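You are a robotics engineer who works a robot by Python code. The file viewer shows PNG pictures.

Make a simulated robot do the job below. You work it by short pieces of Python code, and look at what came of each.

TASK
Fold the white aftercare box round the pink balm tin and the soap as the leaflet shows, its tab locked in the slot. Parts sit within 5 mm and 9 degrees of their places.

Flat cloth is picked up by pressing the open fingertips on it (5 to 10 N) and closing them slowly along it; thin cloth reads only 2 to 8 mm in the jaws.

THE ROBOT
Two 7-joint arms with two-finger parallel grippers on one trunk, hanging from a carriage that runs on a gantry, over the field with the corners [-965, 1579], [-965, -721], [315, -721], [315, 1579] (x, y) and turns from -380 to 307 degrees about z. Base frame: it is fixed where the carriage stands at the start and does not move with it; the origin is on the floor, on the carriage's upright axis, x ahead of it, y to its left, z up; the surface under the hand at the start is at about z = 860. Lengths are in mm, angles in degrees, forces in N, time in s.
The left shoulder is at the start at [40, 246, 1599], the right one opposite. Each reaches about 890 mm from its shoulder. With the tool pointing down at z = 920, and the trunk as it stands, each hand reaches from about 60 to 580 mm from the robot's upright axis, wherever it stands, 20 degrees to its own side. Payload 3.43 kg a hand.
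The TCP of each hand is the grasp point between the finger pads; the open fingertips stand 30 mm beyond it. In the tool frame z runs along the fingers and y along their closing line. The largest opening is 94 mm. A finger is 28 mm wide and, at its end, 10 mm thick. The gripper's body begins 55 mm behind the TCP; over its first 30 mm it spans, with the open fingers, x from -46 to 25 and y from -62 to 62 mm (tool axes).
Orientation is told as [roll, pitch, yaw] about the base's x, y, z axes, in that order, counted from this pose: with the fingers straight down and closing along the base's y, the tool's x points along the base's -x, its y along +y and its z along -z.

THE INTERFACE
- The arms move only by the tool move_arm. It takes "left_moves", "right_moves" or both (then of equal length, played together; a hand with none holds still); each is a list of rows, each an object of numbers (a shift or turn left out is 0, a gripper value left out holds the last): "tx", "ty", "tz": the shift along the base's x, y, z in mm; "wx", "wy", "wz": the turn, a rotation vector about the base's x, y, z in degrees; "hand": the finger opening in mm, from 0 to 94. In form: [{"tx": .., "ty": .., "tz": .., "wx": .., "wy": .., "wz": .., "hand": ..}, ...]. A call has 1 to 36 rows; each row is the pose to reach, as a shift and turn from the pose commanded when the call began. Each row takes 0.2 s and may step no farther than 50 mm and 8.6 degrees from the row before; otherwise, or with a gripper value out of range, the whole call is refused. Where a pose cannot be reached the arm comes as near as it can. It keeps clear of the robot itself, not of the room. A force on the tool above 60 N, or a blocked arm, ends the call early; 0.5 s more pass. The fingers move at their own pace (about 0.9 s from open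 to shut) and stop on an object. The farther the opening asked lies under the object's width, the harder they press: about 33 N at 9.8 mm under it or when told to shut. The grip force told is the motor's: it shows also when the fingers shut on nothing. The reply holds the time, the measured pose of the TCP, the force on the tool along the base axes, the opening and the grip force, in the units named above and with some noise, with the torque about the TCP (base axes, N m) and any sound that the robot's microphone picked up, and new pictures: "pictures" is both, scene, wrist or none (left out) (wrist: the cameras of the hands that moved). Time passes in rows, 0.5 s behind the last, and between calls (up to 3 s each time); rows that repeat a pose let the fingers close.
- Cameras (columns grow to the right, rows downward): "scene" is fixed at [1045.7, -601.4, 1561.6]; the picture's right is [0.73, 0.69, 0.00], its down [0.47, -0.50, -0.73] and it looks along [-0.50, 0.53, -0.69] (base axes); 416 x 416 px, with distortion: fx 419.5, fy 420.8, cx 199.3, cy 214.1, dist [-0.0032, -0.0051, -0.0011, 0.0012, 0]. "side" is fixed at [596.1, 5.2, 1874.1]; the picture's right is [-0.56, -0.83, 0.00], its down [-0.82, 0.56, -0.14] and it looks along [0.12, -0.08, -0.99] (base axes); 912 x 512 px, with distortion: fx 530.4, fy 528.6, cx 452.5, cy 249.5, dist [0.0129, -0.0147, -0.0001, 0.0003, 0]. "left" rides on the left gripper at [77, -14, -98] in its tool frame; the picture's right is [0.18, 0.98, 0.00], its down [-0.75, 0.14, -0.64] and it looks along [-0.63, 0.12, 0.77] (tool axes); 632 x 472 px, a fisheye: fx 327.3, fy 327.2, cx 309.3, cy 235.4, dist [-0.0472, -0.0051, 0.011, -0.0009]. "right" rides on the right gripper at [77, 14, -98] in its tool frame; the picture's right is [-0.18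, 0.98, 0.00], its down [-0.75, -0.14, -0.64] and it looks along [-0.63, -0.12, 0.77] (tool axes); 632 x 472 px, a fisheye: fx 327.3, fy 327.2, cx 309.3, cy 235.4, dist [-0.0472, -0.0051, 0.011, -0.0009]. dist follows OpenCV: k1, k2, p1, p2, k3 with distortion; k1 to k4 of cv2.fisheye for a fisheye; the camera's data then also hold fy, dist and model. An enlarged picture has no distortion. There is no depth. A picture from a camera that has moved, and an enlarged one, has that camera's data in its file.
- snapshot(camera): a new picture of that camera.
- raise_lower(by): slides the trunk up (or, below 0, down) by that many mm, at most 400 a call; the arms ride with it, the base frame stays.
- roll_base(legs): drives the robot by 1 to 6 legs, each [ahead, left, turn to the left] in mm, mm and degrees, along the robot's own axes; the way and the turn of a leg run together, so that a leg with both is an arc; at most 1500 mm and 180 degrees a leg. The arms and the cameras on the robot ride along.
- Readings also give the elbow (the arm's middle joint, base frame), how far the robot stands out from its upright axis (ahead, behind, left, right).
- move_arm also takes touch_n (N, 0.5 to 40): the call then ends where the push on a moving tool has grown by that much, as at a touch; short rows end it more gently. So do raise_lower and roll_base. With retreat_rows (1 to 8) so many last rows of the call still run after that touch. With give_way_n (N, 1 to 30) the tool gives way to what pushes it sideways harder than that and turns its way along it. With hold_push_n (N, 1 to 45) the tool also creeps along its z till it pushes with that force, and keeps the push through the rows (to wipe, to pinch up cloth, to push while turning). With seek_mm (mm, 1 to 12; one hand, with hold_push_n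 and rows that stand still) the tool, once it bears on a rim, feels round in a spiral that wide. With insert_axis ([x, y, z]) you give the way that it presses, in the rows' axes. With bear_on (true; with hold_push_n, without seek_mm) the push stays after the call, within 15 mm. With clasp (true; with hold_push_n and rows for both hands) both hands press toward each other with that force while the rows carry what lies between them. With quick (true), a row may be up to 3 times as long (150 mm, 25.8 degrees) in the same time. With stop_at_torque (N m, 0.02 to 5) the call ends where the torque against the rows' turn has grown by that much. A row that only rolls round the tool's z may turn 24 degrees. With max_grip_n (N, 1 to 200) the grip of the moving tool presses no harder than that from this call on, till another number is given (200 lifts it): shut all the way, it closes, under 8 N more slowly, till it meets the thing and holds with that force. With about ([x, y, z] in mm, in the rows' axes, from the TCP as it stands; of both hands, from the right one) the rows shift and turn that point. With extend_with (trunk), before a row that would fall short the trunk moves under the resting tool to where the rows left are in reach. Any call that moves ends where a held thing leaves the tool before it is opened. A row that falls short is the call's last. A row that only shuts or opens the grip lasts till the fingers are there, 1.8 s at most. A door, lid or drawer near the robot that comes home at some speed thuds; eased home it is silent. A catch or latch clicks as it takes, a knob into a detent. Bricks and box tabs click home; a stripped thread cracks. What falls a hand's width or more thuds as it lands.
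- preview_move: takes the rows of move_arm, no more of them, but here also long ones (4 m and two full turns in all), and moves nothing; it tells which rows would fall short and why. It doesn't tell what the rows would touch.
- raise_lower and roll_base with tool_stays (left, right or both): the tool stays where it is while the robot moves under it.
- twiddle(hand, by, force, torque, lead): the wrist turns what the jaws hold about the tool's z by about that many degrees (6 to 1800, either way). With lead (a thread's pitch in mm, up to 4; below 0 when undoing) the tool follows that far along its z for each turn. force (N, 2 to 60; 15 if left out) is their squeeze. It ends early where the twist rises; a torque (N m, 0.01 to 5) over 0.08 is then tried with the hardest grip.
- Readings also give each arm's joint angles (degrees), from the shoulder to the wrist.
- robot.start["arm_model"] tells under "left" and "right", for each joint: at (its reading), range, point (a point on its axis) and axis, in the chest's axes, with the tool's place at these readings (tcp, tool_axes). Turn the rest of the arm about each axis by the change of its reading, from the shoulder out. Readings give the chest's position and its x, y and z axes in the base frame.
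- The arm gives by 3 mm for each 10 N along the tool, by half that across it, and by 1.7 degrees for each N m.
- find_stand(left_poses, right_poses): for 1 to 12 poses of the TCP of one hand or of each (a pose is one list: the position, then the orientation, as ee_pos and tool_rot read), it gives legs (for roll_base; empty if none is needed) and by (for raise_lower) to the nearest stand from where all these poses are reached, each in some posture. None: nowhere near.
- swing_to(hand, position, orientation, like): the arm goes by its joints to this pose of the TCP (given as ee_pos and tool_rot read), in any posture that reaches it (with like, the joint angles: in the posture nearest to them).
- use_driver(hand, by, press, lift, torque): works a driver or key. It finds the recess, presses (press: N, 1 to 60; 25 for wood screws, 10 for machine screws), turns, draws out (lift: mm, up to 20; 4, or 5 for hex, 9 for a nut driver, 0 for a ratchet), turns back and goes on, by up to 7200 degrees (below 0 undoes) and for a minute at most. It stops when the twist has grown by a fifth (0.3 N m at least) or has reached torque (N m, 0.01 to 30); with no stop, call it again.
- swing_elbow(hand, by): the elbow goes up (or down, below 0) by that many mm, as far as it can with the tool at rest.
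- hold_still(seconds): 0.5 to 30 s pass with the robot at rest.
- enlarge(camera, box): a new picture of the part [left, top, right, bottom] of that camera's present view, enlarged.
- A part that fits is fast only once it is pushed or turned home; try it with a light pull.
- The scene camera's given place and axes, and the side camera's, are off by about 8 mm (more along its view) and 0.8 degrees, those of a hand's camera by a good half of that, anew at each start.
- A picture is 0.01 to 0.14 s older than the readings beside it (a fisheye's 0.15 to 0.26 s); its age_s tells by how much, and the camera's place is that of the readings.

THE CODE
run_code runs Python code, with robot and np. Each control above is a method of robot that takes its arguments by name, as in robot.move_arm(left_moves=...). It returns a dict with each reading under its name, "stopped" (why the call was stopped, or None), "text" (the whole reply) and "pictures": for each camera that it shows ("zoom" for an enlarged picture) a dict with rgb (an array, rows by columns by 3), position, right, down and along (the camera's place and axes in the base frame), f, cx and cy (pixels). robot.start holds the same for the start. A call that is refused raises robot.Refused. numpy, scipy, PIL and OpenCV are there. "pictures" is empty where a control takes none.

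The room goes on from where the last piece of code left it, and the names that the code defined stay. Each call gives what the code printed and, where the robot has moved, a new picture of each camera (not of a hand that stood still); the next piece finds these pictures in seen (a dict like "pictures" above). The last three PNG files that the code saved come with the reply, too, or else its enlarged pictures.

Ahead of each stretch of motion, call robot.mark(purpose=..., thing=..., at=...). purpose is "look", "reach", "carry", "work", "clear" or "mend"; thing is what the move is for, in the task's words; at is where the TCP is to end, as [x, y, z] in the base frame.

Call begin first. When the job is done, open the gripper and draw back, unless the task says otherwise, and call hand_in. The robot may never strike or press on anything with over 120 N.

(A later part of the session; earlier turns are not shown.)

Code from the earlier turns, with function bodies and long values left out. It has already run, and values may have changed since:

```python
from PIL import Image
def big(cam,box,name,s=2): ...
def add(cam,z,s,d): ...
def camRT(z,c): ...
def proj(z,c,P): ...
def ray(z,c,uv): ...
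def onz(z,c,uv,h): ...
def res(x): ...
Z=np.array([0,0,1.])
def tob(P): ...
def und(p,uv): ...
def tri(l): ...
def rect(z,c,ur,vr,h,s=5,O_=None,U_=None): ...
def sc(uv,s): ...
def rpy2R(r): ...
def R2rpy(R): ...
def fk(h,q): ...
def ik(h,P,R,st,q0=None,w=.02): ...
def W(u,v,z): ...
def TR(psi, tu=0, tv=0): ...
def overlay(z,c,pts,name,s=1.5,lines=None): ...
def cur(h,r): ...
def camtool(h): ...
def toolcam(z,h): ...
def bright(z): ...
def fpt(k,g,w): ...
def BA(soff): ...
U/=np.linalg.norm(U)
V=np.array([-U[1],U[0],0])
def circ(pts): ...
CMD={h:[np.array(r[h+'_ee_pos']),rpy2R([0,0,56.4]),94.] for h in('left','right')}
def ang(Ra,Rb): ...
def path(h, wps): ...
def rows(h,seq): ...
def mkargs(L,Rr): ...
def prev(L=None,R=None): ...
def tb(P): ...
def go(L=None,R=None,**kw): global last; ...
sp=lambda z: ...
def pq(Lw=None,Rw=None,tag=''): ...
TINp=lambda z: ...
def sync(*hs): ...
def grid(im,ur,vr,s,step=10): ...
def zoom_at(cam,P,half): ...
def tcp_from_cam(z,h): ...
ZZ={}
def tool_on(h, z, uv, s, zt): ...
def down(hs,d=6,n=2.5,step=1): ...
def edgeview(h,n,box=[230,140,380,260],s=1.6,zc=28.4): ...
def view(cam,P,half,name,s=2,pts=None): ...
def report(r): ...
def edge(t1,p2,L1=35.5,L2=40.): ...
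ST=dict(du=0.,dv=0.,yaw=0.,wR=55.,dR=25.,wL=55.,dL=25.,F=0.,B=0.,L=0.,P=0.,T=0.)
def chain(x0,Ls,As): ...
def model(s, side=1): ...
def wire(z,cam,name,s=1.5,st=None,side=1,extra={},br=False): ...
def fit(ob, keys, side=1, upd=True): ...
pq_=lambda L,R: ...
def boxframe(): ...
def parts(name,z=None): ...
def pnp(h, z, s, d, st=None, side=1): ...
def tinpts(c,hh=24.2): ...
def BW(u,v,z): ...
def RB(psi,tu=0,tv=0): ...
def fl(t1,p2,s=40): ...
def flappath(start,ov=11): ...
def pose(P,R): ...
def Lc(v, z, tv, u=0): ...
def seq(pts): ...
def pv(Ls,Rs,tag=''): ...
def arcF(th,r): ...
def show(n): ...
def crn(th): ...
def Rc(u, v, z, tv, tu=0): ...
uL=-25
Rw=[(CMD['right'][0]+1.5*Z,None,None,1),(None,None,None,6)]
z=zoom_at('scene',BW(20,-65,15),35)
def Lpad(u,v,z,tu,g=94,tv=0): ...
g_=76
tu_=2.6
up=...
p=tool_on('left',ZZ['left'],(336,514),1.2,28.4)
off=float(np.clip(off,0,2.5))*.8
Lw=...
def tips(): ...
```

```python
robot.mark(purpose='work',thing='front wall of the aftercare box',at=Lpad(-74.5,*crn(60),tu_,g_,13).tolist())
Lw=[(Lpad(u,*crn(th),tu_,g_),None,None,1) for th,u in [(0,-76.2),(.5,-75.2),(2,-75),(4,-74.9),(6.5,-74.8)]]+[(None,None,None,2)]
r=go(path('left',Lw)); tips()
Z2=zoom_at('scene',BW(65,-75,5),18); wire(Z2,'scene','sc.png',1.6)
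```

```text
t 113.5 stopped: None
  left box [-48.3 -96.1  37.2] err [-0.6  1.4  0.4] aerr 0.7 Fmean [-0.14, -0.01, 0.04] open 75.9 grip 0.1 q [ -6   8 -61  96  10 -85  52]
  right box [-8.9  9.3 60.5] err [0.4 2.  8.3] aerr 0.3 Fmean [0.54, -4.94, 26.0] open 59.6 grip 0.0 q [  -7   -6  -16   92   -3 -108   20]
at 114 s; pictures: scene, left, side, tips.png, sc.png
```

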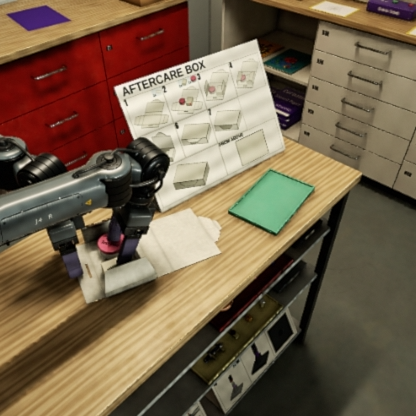

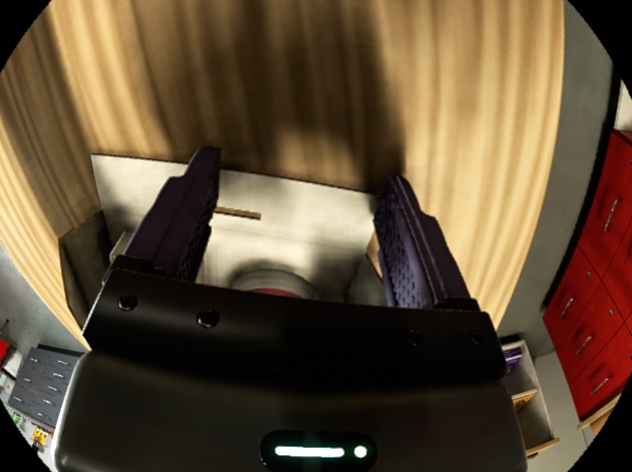

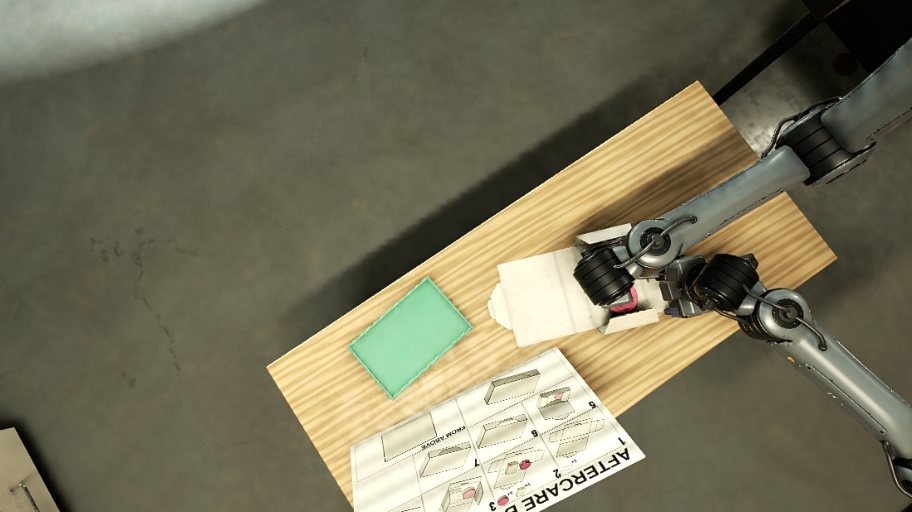

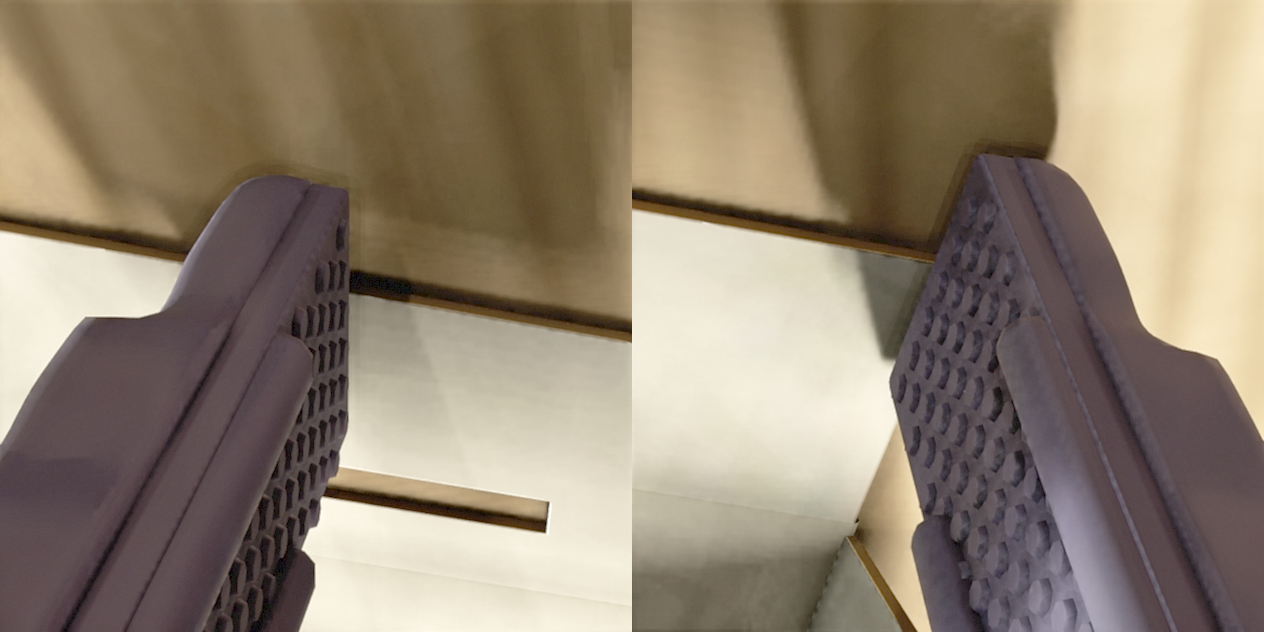

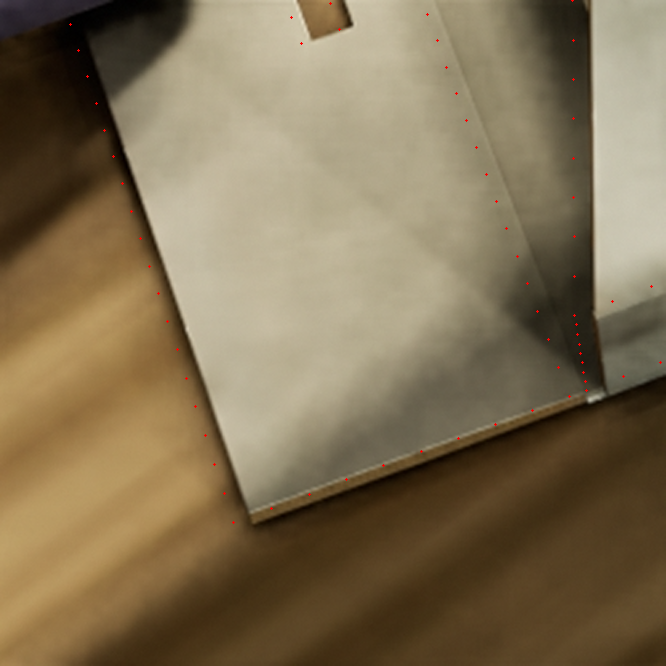

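```python
def Lcor(u,v,z,tu,g,tv):
    # TCP for the left pad's trailing lower corner at (u,v,z)
    return Lpad(u,v,z,tu,g,tv)-14*RB(90,tu,tv)[:,0]
g_=90; tu_=2.2; tv_=28
robot.mark(purpose='mend',thing='front wall of the aftercare box',at=Lcor(-78,-87.5,-1.9,tu_,g_,tv_).tolist())
Lw=[(Lcor(-84,-98,6,tu_,g_,14),RB(90,tu_,14),g_,2),(Lcor(-84,-88,4,tu_,g_,tv_),RB(90,tu_,tv_),None,2),(Lcor(-84,-87.5,-.5,tu_,g_,tv_),None,None,2),(Lcor(-82,-87.5,-1.9,tu_,g_,tv_),None,None,1),(Lcor(-77.8,-87.5,-1.9,tu_,g_,tv_),None,None,2),(None,None,None,2)]
pq(Lw,[(None,None,None,11)])
r=go(path('left',Lw))
def tips(b=[345,145,445,245],a=[150,120,250,220]):
    zb=robot.enlarge(camera='left',box=b)['pictures']['zoom']; za=robot.enlarge(camera='left',box=a)['pictures']['zoom']
    Image.fromarray(np.hstack([bright(za)['rgb'],bright(zb)['rgb']])).save('tips.png')
tips()
```

```text
| every row is in reach
t 115.8 stopped: None
  left box [-46.2 -93.3  34.8] err [-2.6  2.5  0.6] aerr 0.7 Fmean [-2.82, 0.03, 4.51] open 90.1 grip 1.3 q [  28    9 -119   94   40  -82   78]
  right box [-8.9  9.3 60.5] err [0.4 2.  8.3] aerr 0.3 Fmean [2.02, -4.99, 26.6] open 59.6 grip 0.0 q [  -7   -6  -16   92   -3 -108   20]
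at 116 s; pictures: scene, left, side, tips.png
```

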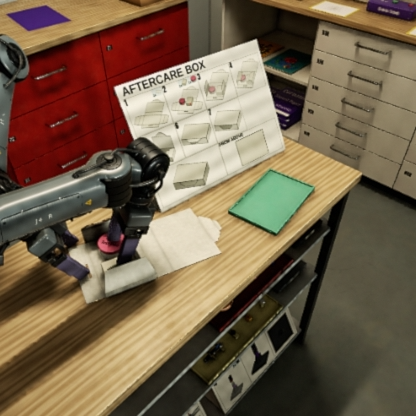

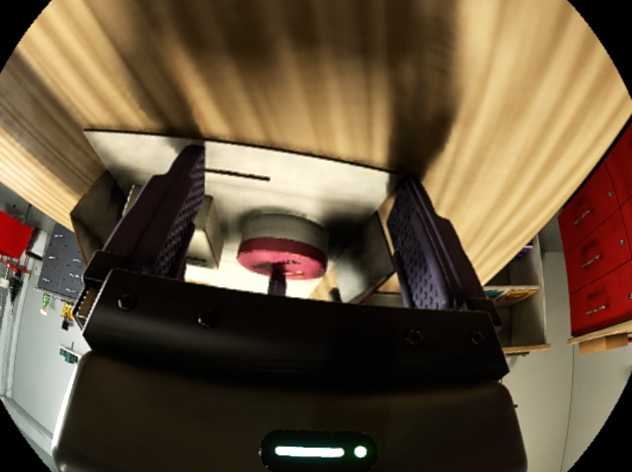

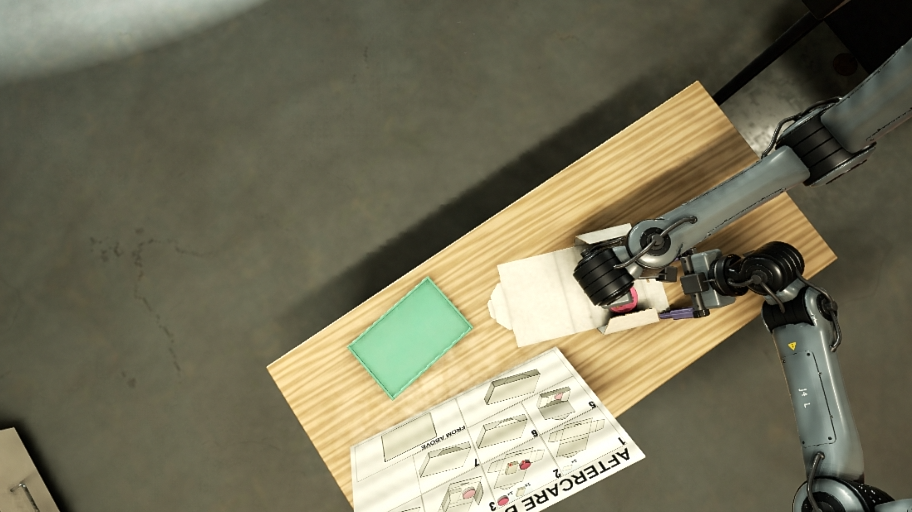

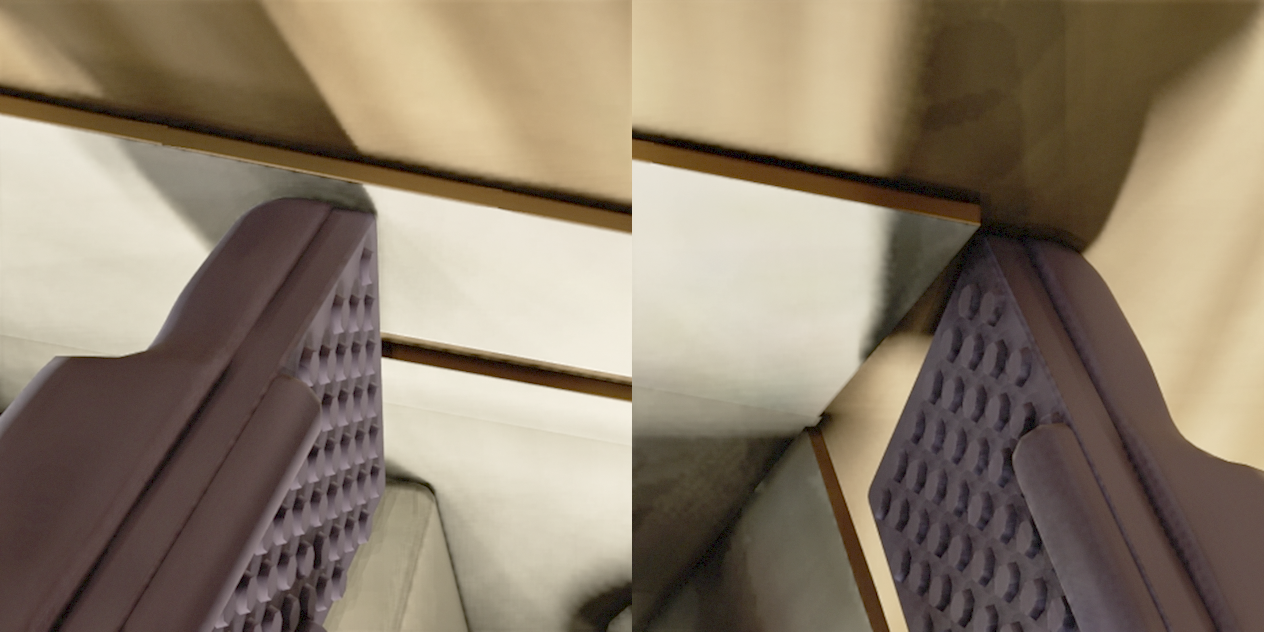

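```python
robot.mark(purpose='work',thing='front wall of the aftercare box',at=Lcor(-71,-80,20,tu_,g_,tv_).tolist())
def Lstep(u,z,v=-87.5,n=1,Rw=None):
    r=go(path('left',[(Lcor(u,v,z,tu_,g_,tv_),None,None,n),(None,None,None,2)]),Rw); return np.array([U,V,Z])@np.array(r['left_mean force'])
F=Lstep(-73.5,-1.2,n=3,Rw=path('right',[(CMD['right'][0]-2.5*Z,None,None,2),(None,None,None,3)]))
u_=-73.5
if F[0]>-7.5:
    u_+=min(2.5,(8.5+F[0])/1.5); F=Lstep(u_,-.9,n=2)
ims=[]
for z_ in (-.2,.5,1.2):
    F=Lstep(u_,z_); ims.append(bright(robot.enlarge(camera='left',box=[360,150,430,220])['pictures']['zoom'])['rgb'])
    if F[0]>-3: break
Image.fromarray(np.hstack(ims)).save('tips.png'); print(u_)
```

```text
t 116.9 stopped: None
  left box [-44.5 -95.2  35.1] err [-5.2  0.5  0.2] aerr 0.8 Fmean [-8.05, 0.79, 3.89] open 90.9 grip 3.6 q [  28    9 -119   93   40  -82   78]
  right box [-9.   9.4 60.5] err [ 0.3  2.1 10.8] aerr 0.3 Fmean [4.36, -7.6, 33.01] open 59.6 grip 0.1 q [  -7   -6  -16   92   -3 -108   20]
t 117.6 stopped: None
  left box [-44.4 -95.2  35.2] err [-5.   0.5 -0.7] aerr 0.8 Fmean [-7.92, 0.21, 0.31] open 91.0 grip 4.1 q [  28    9 -119   93   40  -82   78]
  right box [-9.   9.4 60.5] err [ 0.3  2.1 10.8] aerr 0.3 Fmean [4.55, -6.79, 32.56] open 59.6 grip 0.0 q [  -7   -6  -16   92   -3 -108   20]
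t 118.4 stopped: None
  left box [-43.9 -94.7  35.4] err [-4.6  1.  -1.2] aerr 0.9 Fmean [-7.91, 0.41, -0.54] open 91.0 grip 4.3 q [  28    9 -119   93   40  -82   78]
  right box [-9.   9.4 60.5] err [ 0.3  2.1 10.8] aerr 0.3 Fmean [4.22, -6.79, 32.69] open 59.6 grip 0.0 q [  -7   -6  -16   92   -3 -108   20]
t 119.1 stopped: None
  left box [-43.9 -94.7  35.8] err [-4.6  1.  -1.5] aerr 0.9 Fmean [-8.19, 0.89, -1.0] open 91.0 grip 3.9 q [  28    9 -119   93   40  -82   78]
  right box [-8.9  9.6 60.5] err [ 0.4  2.2 10.8] aerr 0.3 Fmean [4.32, -6.36, 32.34] open 59.6 grip 0.0 q [  -7   -6  -16   92   -3 -108   20]
-73.5
at 119 s; pictures: scene, side, tips.png
```

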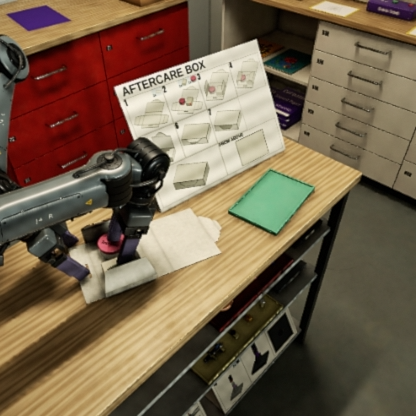

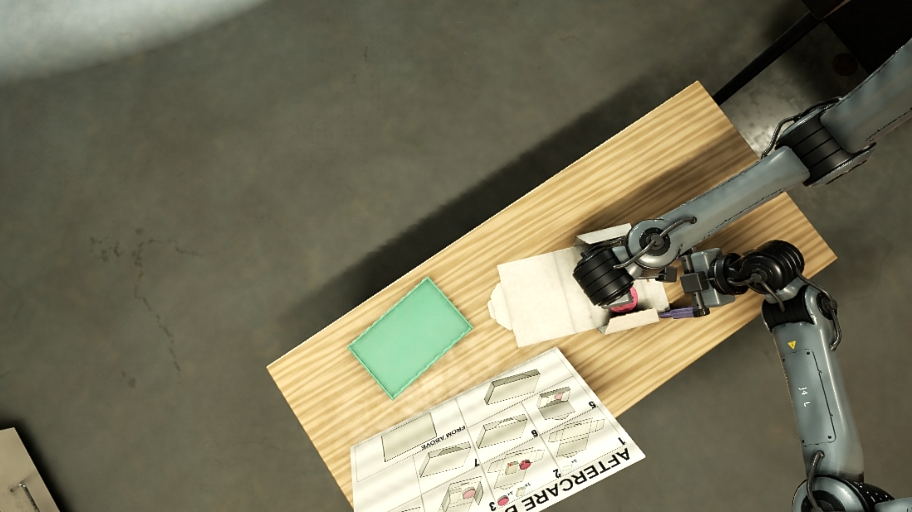

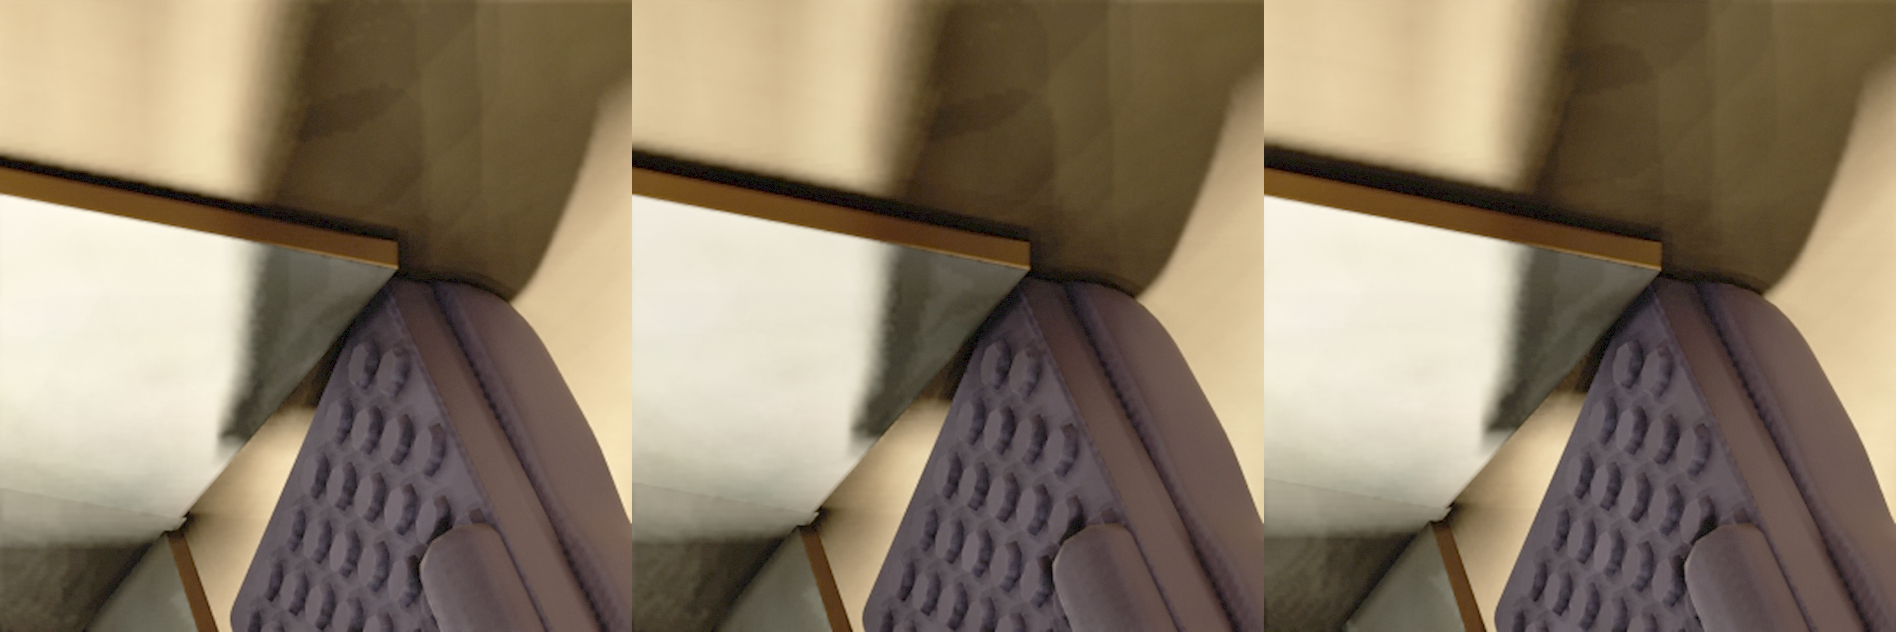

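```python
ims=[]
def cr(th,rr=32.3): a=np.radians(th); return (-55.2-rr*np.cos(a), -.2+rr*np.sin(a))
for th in (4.5,8,13):
    v_,z_=cr(th); F=Lstep(u_,z_,v_); ims.append(bright(robot.enlarge(camera='left',box=[360,150,430,220])['pictures']['zoom'])['rgb'])
    if F[0]>-3 or F[2]<-3.2: break
Image.fromarray(np.hstack(ims)).save('tips.png')
Z2=zoom_at('scene',BW(65,-75,5),18); wire(Z2,'scene','sc.png',1.6)
```

```text
t 119.8 stopped: None
  left box [-44.6 -95.3  36.8] err [-5.2  0.3 -1.7] aerr 0.9 Fmean [-7.79, 0.94, -1.99] open 91.0 grip 3.9 q [  28    9 -119   94   40  -82   78]
  right box [-8.9  9.6 60.5] err [ 0.4  2.2 10.8] aerr 0.3 Fmean [4.13, -6.98, 32.84] open 59.6 grip 0.1 q [  -7   -6  -16   92   -3 -108   20]
t 120.5 stopped: None
  left box [-43.1 -93.6  38.9] err [-3.7  1.8 -1.5] aerr 0.8 Fmean [-7.52, 0.88, -2.21] open 91.0 grip 3.8 q [  28    9 -119   94   40  -82   78]
  right box [-8.9  9.6 60.5] err [ 0.4  2.2 10.8] aerr 0.3 Fmean [3.85, -6.47, 32.95] open 59.6 grip 0.0 q [  -7   -6  -16   92   -3 -108   20]
t 121.3 stopped: None
  left box [-37.9 -94.7  43.7] err [1.4 0.2 0.5] aerr 0.6 Fmean [-3.37, -0.43, -1.17] open 89.6 grip 0.0 q [  29    9 -119   94   40  -83   78]
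  right box [-8.9  9.6 60.5] err [ 0.4  2.2 10.8] aerr 0.3 Fmean [2.36, -6.41, 32.03] open 59.8 grip 0.1 q [  -7   -6  -16   92   -3 -108   20]
at 121 s; pictures: scene, left, side, tips.png, sc.png
```

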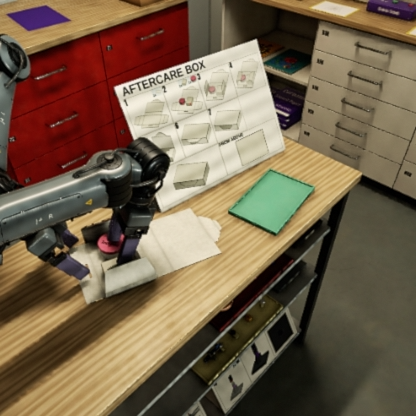

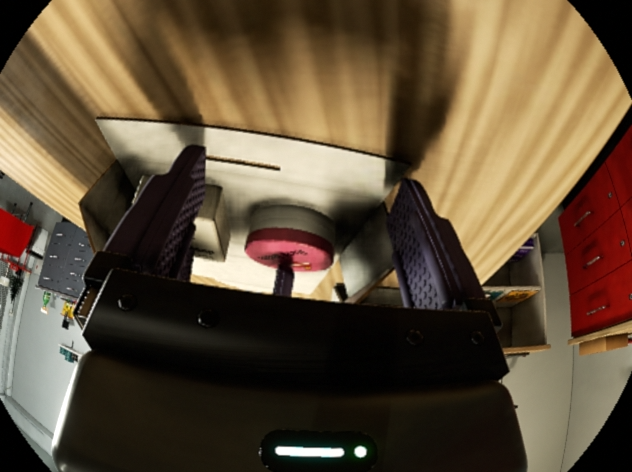

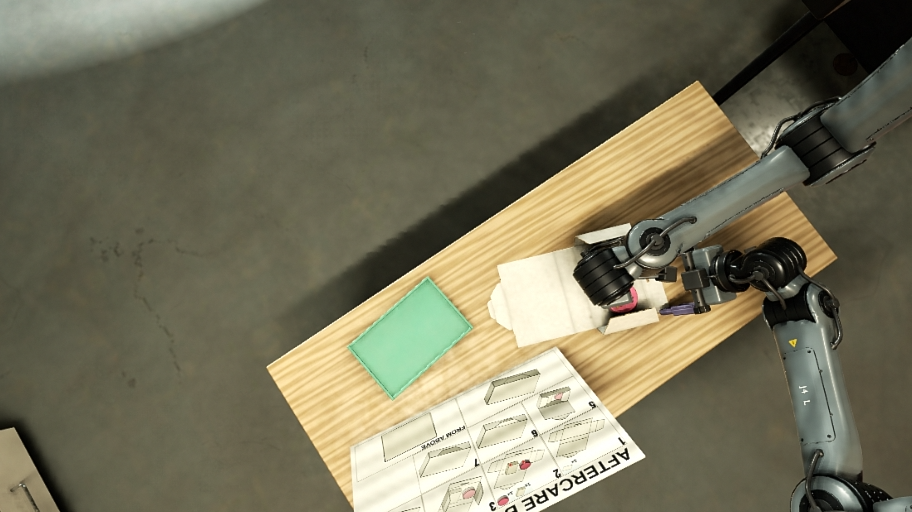

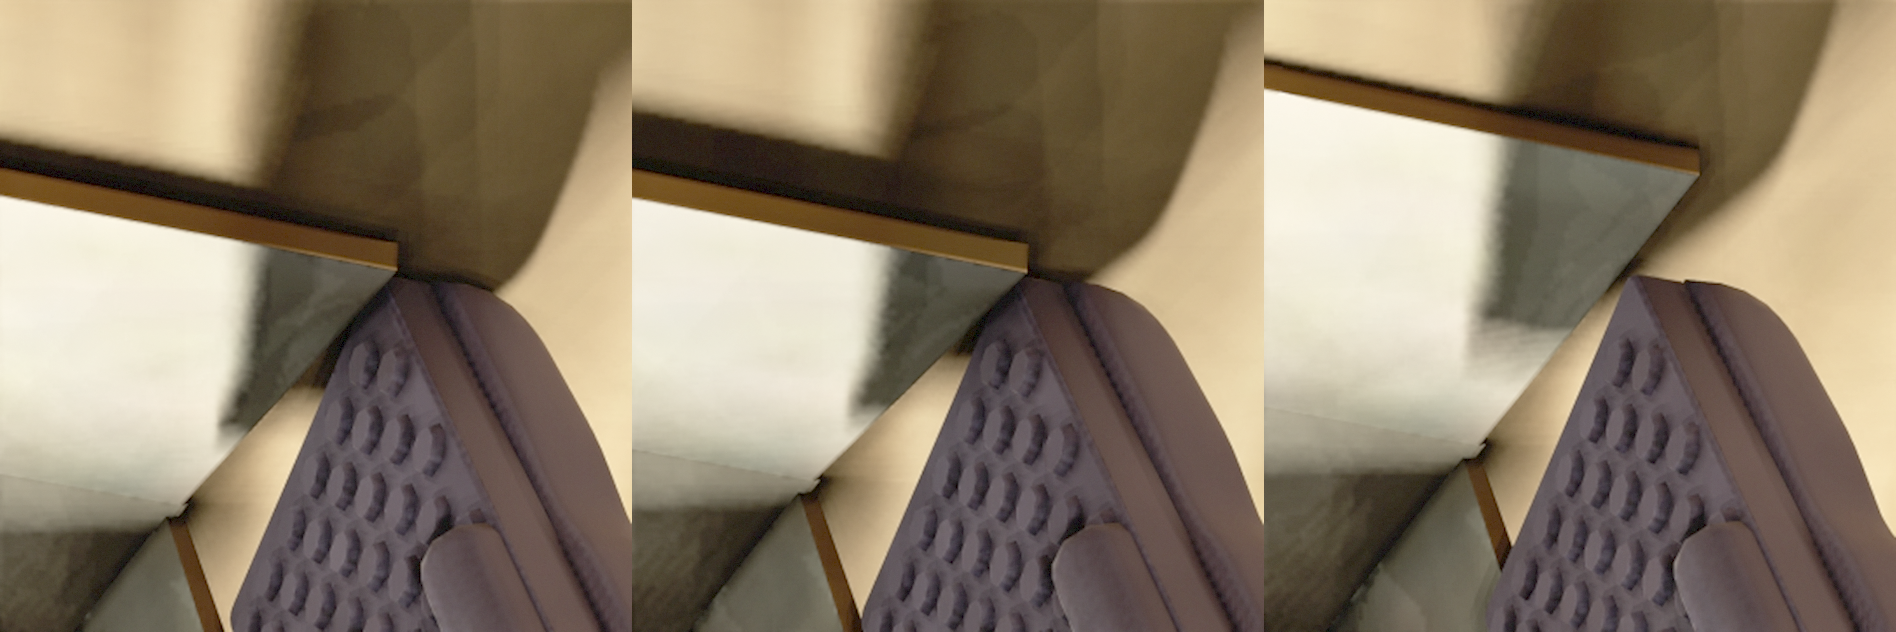

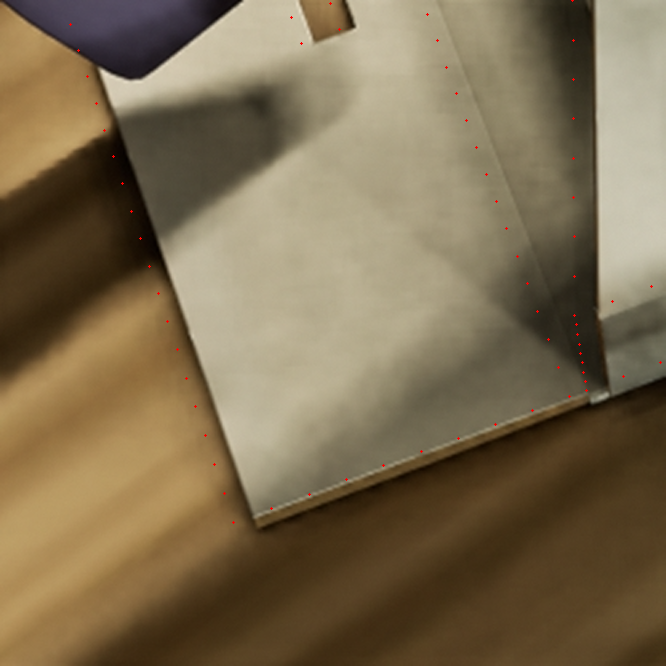

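```python
def Pf(h,u,v,z,tv,g,which,psi):
    # TCP for a pad's lower edge at (u,v,z); which=-1: the finger nearer the robot, +1: the far one
    R=RB(psi,0,tv); y=R[:,1]*np.sign(R[:,1]@V)
    return BW(u,v,z+(.7 if h=='left' else .4))-30.8*R[:,2]-which*g/2*y
def LF0(u,v,z,tv,g=30): return (Pf('left',u,v,z,tv,g,-1,0),RB(0,0,tv),g)
Rnow=tuple(CMD['right'])
for u in (-20,-30,-45):
    Ls=[(CMD['left'][0]+15*Z-25*V,RB(60,0,15),30),LF0(u,-100,8,3.2),LF0(u,-86,-.5,3.2),LF0(u,*arcF(20,31),5),LF0(u,*arcF(40,31),10),LF0(u,*arcF(60,31),15),LF0(u,-48,27,25,12)]
    pv(Ls,[Rnow],f'u{u}')
```

```text
u-20 | left hand would fall short: row 3, 4 (row 3: the arm would meet the other arm; short by 13.0 mm and 0.0 degrees; another posture of the arm reaches the last pose)
u-30 | every row is in reach
u-45 | every row is in reach
at 121 s; pictures: scene, side
```

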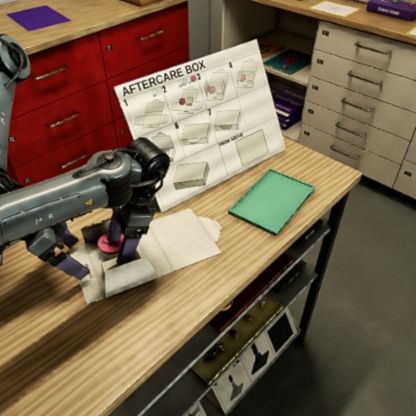

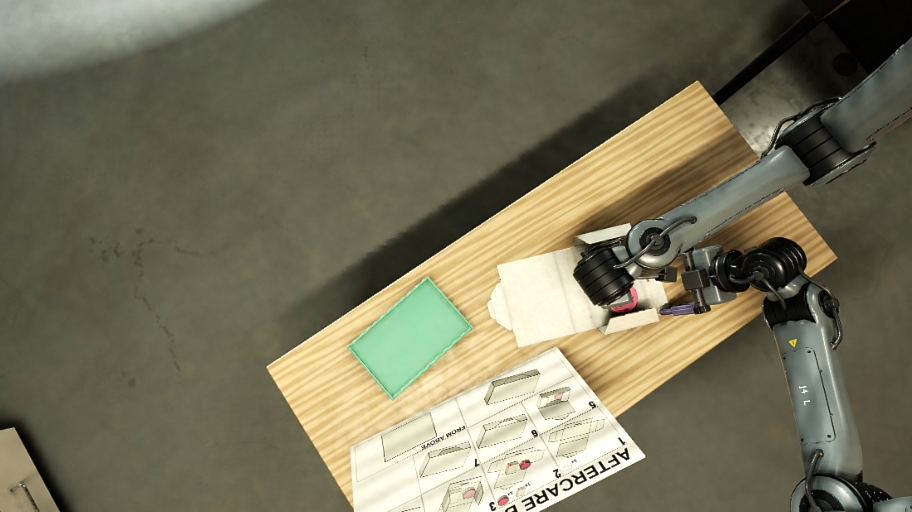

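```python
Z3=zoom_at('scene',BW(30,215,0),22)
wire(Z3,'scene','sc2.png',1.6)
ZD=zoom_at('side',BW(-20,200,0),45); wire(ZD,'side','sd.png',1.3)
o=fit([('scene',Z2,1.6,{'FR':(255,517),'SRo':(314,42),'GR':(590,395)})],['du','dv'],upd=False)
```

```text
{'du': -9.9, 'dv': -3.5} rms mm 0.32
at 121 s; pictures: sc2.png, sd.png
```

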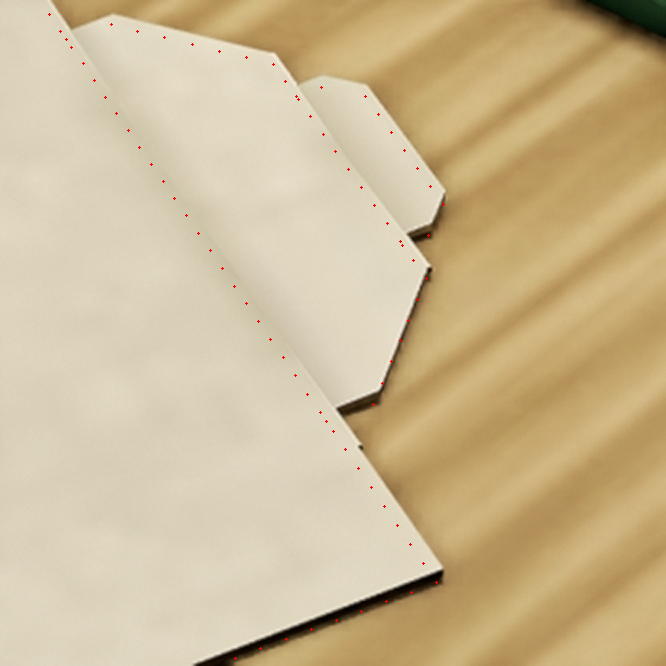

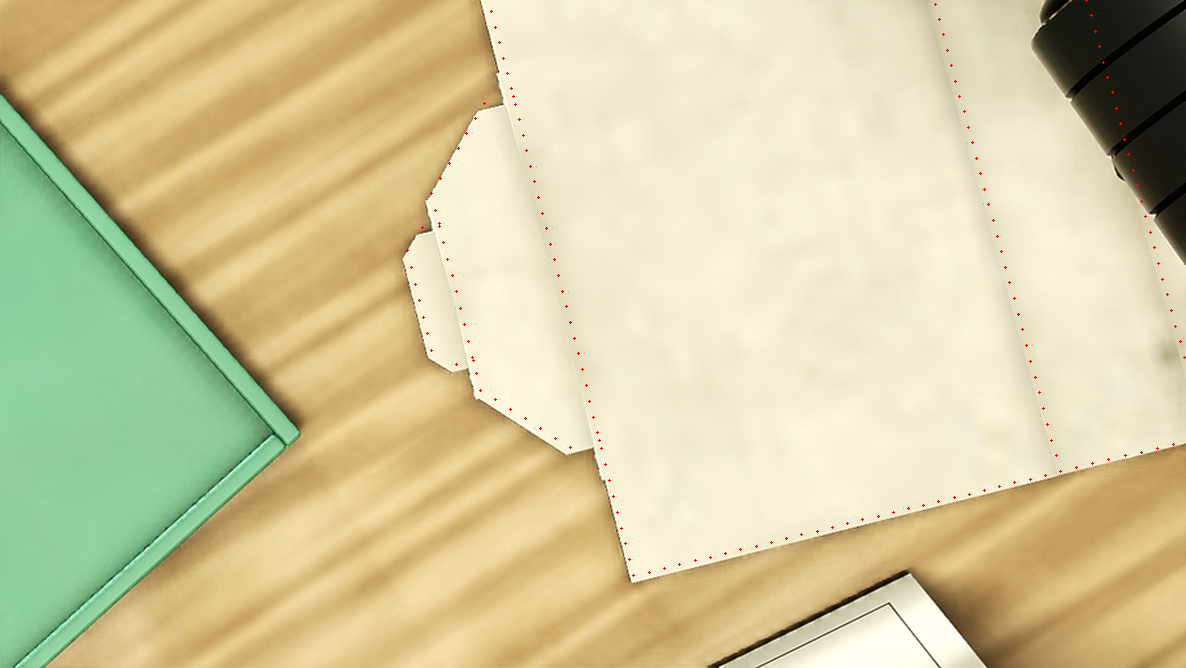

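```python
o=fit([('scene',Z2,1.6,{'FR':(255,517),'SRo':(314,42),'GR':(590,395)}),('scene',Z3,1.6,{'LR':(443,569),'TR2':(445,191),'TL2':(366,85)}),('side',ZD,1.3,{'LL':(632,582),'TL2':(428,358),'TR2':(403,260)})],['du','dv','yaw'])
uL=-33
robot.mark(purpose='mend',thing='front wall of the aftercare box',at=LF0(uL,-86.5,-.9,3.2)[0].tolist())
def wp(t,n): return (t[0],t[1],t[2],n)
Lw=[(BW(-34,-104,46),RB(72,1,19),30,3),(BW(uL,-96,42),RB(25,0,7),30,3),wp(LF0(uL,-99,4,3.2),2),wp(LF0(uL,-96,-.2,3.2),2),wp(LF0(uL,-92.5,-.5,3.2),1),wp(LF0(uL,-87,-.5,3.2),3),(None,None,None,2)]
pq(Lw,[(None,None,None,16)])
r=go(path('left',Lw))
tips([300,150,400,250],[210,130,310,230])
z=zoom_at('scene',BW(0,-70,15),35); ZS=z; wire(z,'scene','sc.png',1.8)
```

```text
{'du': -10.5, 'dv': -4.0, 'yaw': 1.1} rms mm 0.17
 | every row is in reach
Traceback (most recent call last):
  File "code88", line 7, in <module>
    r=go(path('left',Lw))
  File "code16", line 53, in go
    S,a=mkargs(L,R); r=robot.move_arm(**a,**kw); last=r
                       ~~~~~~~~~~~~~~^^^^^^^^^^
Refused: row 4 steps farther than a row can; nothing moved
at 121 s; pictures: scene, side
```

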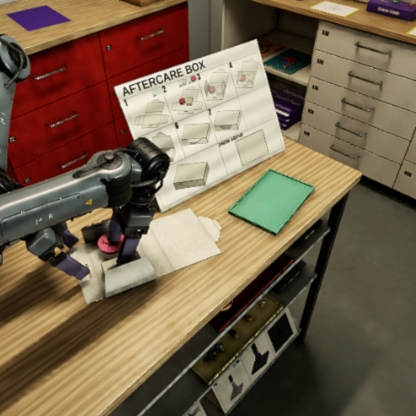

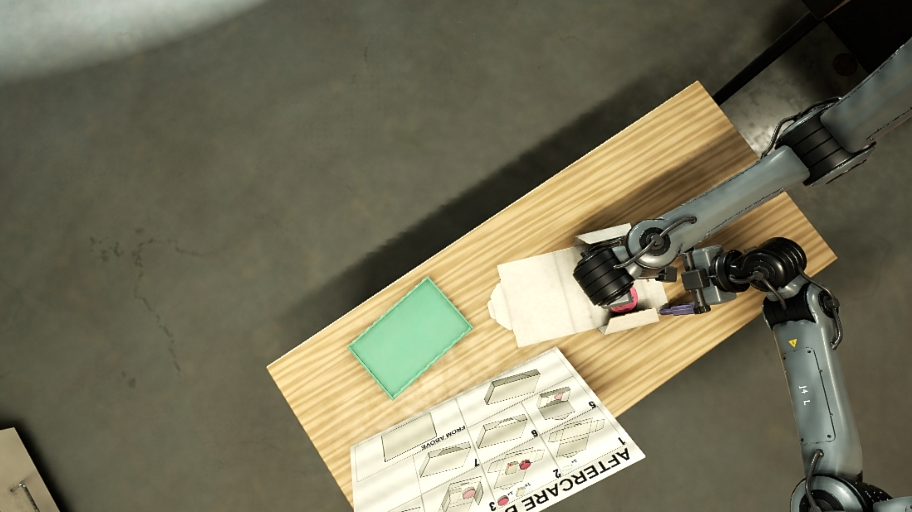

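```python
Lw=[(BW(-34,-103,47),RB(67,1.6,21),30,3),(BW(uL,-96,43),RB(22,.4,8.5),30,6),wp(LF0(uL,-99,4,3.2),3),wp(LF0(uL,-96,-.2,3.2),2),wp(LF0(uL,-92.5,-.5,3.2),1),wp(LF0(uL,-87,-.5,3.2),3),(None,None,None,2)]
sq=path('left',Lw); print([round(ang(a[1],b[1]),1) for a,b in zip([CMD['left']]+sq,sq)])
pq(Lw,[(None,None,None,20)])
r=go(sq)
tips([300,150,400,250],[210,130,310,230])
z=zoom_at('scene',BW(0,-70,15),35); ZS=z; wire(z,'scene','sc.png',1.8)
```

```text
[np.float64(7.9), np.float64(7.9), np.float64(7.9), np.float64(7.8), np.float64(7.8), np.float64(7.8), np.float64(7.8), np.float64(7.8), np.float64(7.8), np.float64(7.5), np.float64(7.5), np.float64(7.5), np.float64(0.0), np.float64(0.0), np.float64(0.0), np.float64(0.0), np.float64(0.0), np.float64(0.0), np.float64(0.0), np.float64(0.0)]
 | every row is in reach
t 125.8 stopped: None
  left box [-42.1 -81.7  32.6] err [ 0.  -3.4  0.8] aerr 0.3 Fmean [0.11, -5.27, 2.85] open 31.0 grip 4.1 q [  2   8 -62  92 -28 -84   0]
  right box [-8.9  9.6 60.5] err [ 0.4  2.2 10.8] aerr 0.2 Fmean [1.21, -4.69, 31.74] open 59.8 grip 0.0 q [  -7   -6  -16   92   -3 -108   20]
at 126 s; pictures: scene, left, side, tips.png, sc.png
```

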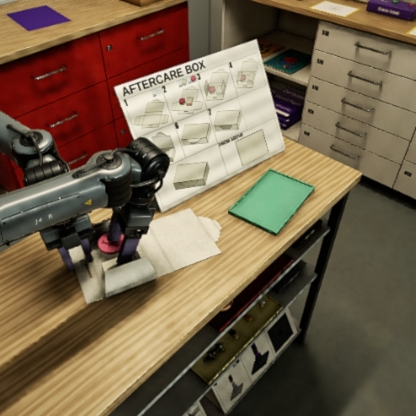

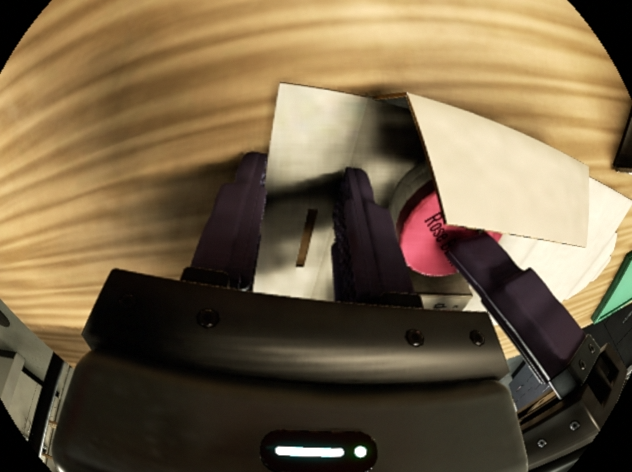

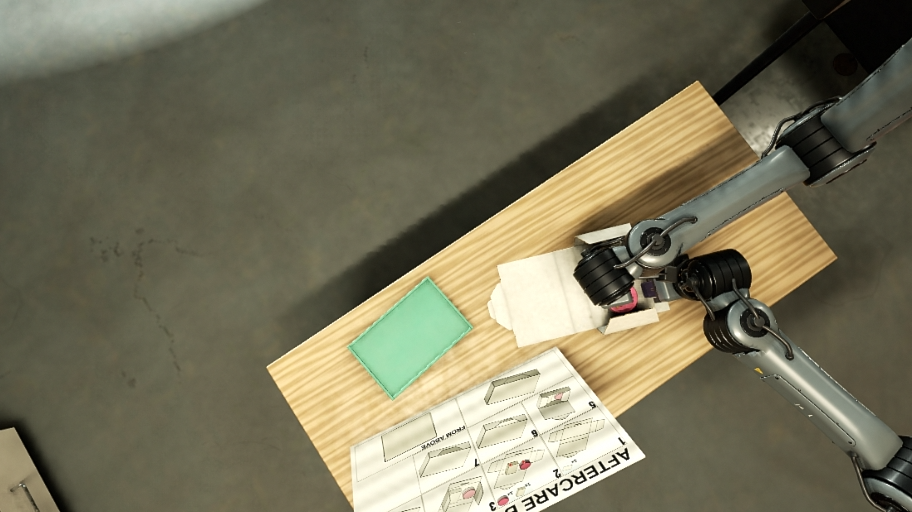

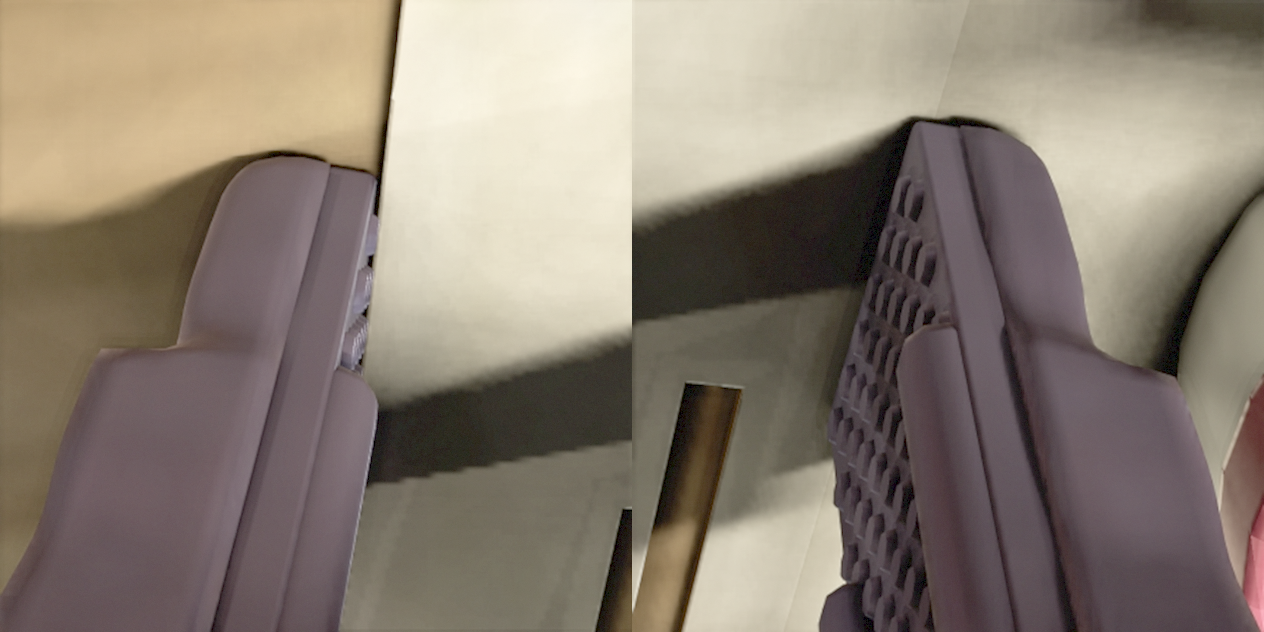

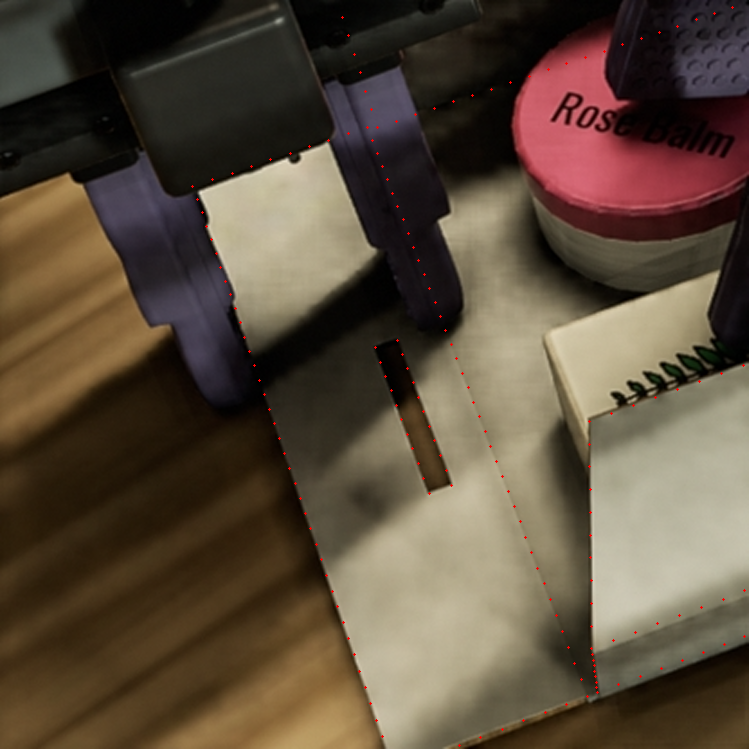

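```python
robot.mark(purpose='work',thing='front wall of the aftercare box',at=LF0(uL,-48,27,25,12)[0].tolist())
B3=np.array([U,V,Z])
r=go(path('left',[wp(LF0(uL,-83,-.4,3.2),2),(None,None,None,2)]))
F=B3@np.array(r['left_mean force']); ov=8.6
if F[1]>-11.5:
    ov+=min(3,(13+F[1])/2); r=go(path('left',[wp(LF0(uL,-91.6+ov,-.4,3.2),1),(None,None,None,2)])); F=B3@np.array(r['left_mean force'])
def arcP(th,ov):
    a=np.radians(th); return (-55-(36.6-ov)*np.cos(a)-.65*np.sin(a), .25+(36.6-ov*.9)*np.sin(a)-.65*np.cos(a)+min(1,th/3)*.8)
if F[1]<-10:
    r=go(path('left',[wp(LF0(uL,*arcP(th,ov+th/30),3.2),1) for th in (1.5,3.5,6,9,12,15)]+[(None,None,None,2)]))
tips([300,150,400,250],[210,130,310,230])
z=zoom_at('scene',BW(10,-70,15),35); ZS=z; wire(z,'scene','sc.png',1.8,st=dict(ST,F=15)); print(ov)
```

```text
t 126.6 stopped: None
  left box [-41.5 -81.4  31.8] err [ 0.6 -7.1 -0.1] aerr 0.6 Fmean [-0.25, -12.67, 3.91] open 31.7 grip 6.4 q [  2   8 -61  92 -28 -84  -1]
  right box [-9.   9.4 58.9] err [0.3 2.1 9.2] aerr 0.3 Fmean [1.17, -1.54, 30.45] open 59.8 grip 0.1 q [  -7   -6  -16   92   -3 -108   20]
t 128.3 stopped: None
  left box [-43.  -72.1  40.9] err [-0.9  1.   0.8] aerr 0.4 Fmean [-0.38, 0.04, 0.31] open 29.9 grip 0.1 q [  2   8 -61  93 -28 -85  -1]
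  right box [-9.9 11.4 60.1] err [-0.6  4.1 10.4] aerr 0.3 Fmean [0.65, -4.12, 31.06] open 59.8 grip 0.2 q [  -7   -6  -16   92   -3 -108   20]
8.6
at 128 s; pictures: scene, left, side, tips.png, sc.png
```

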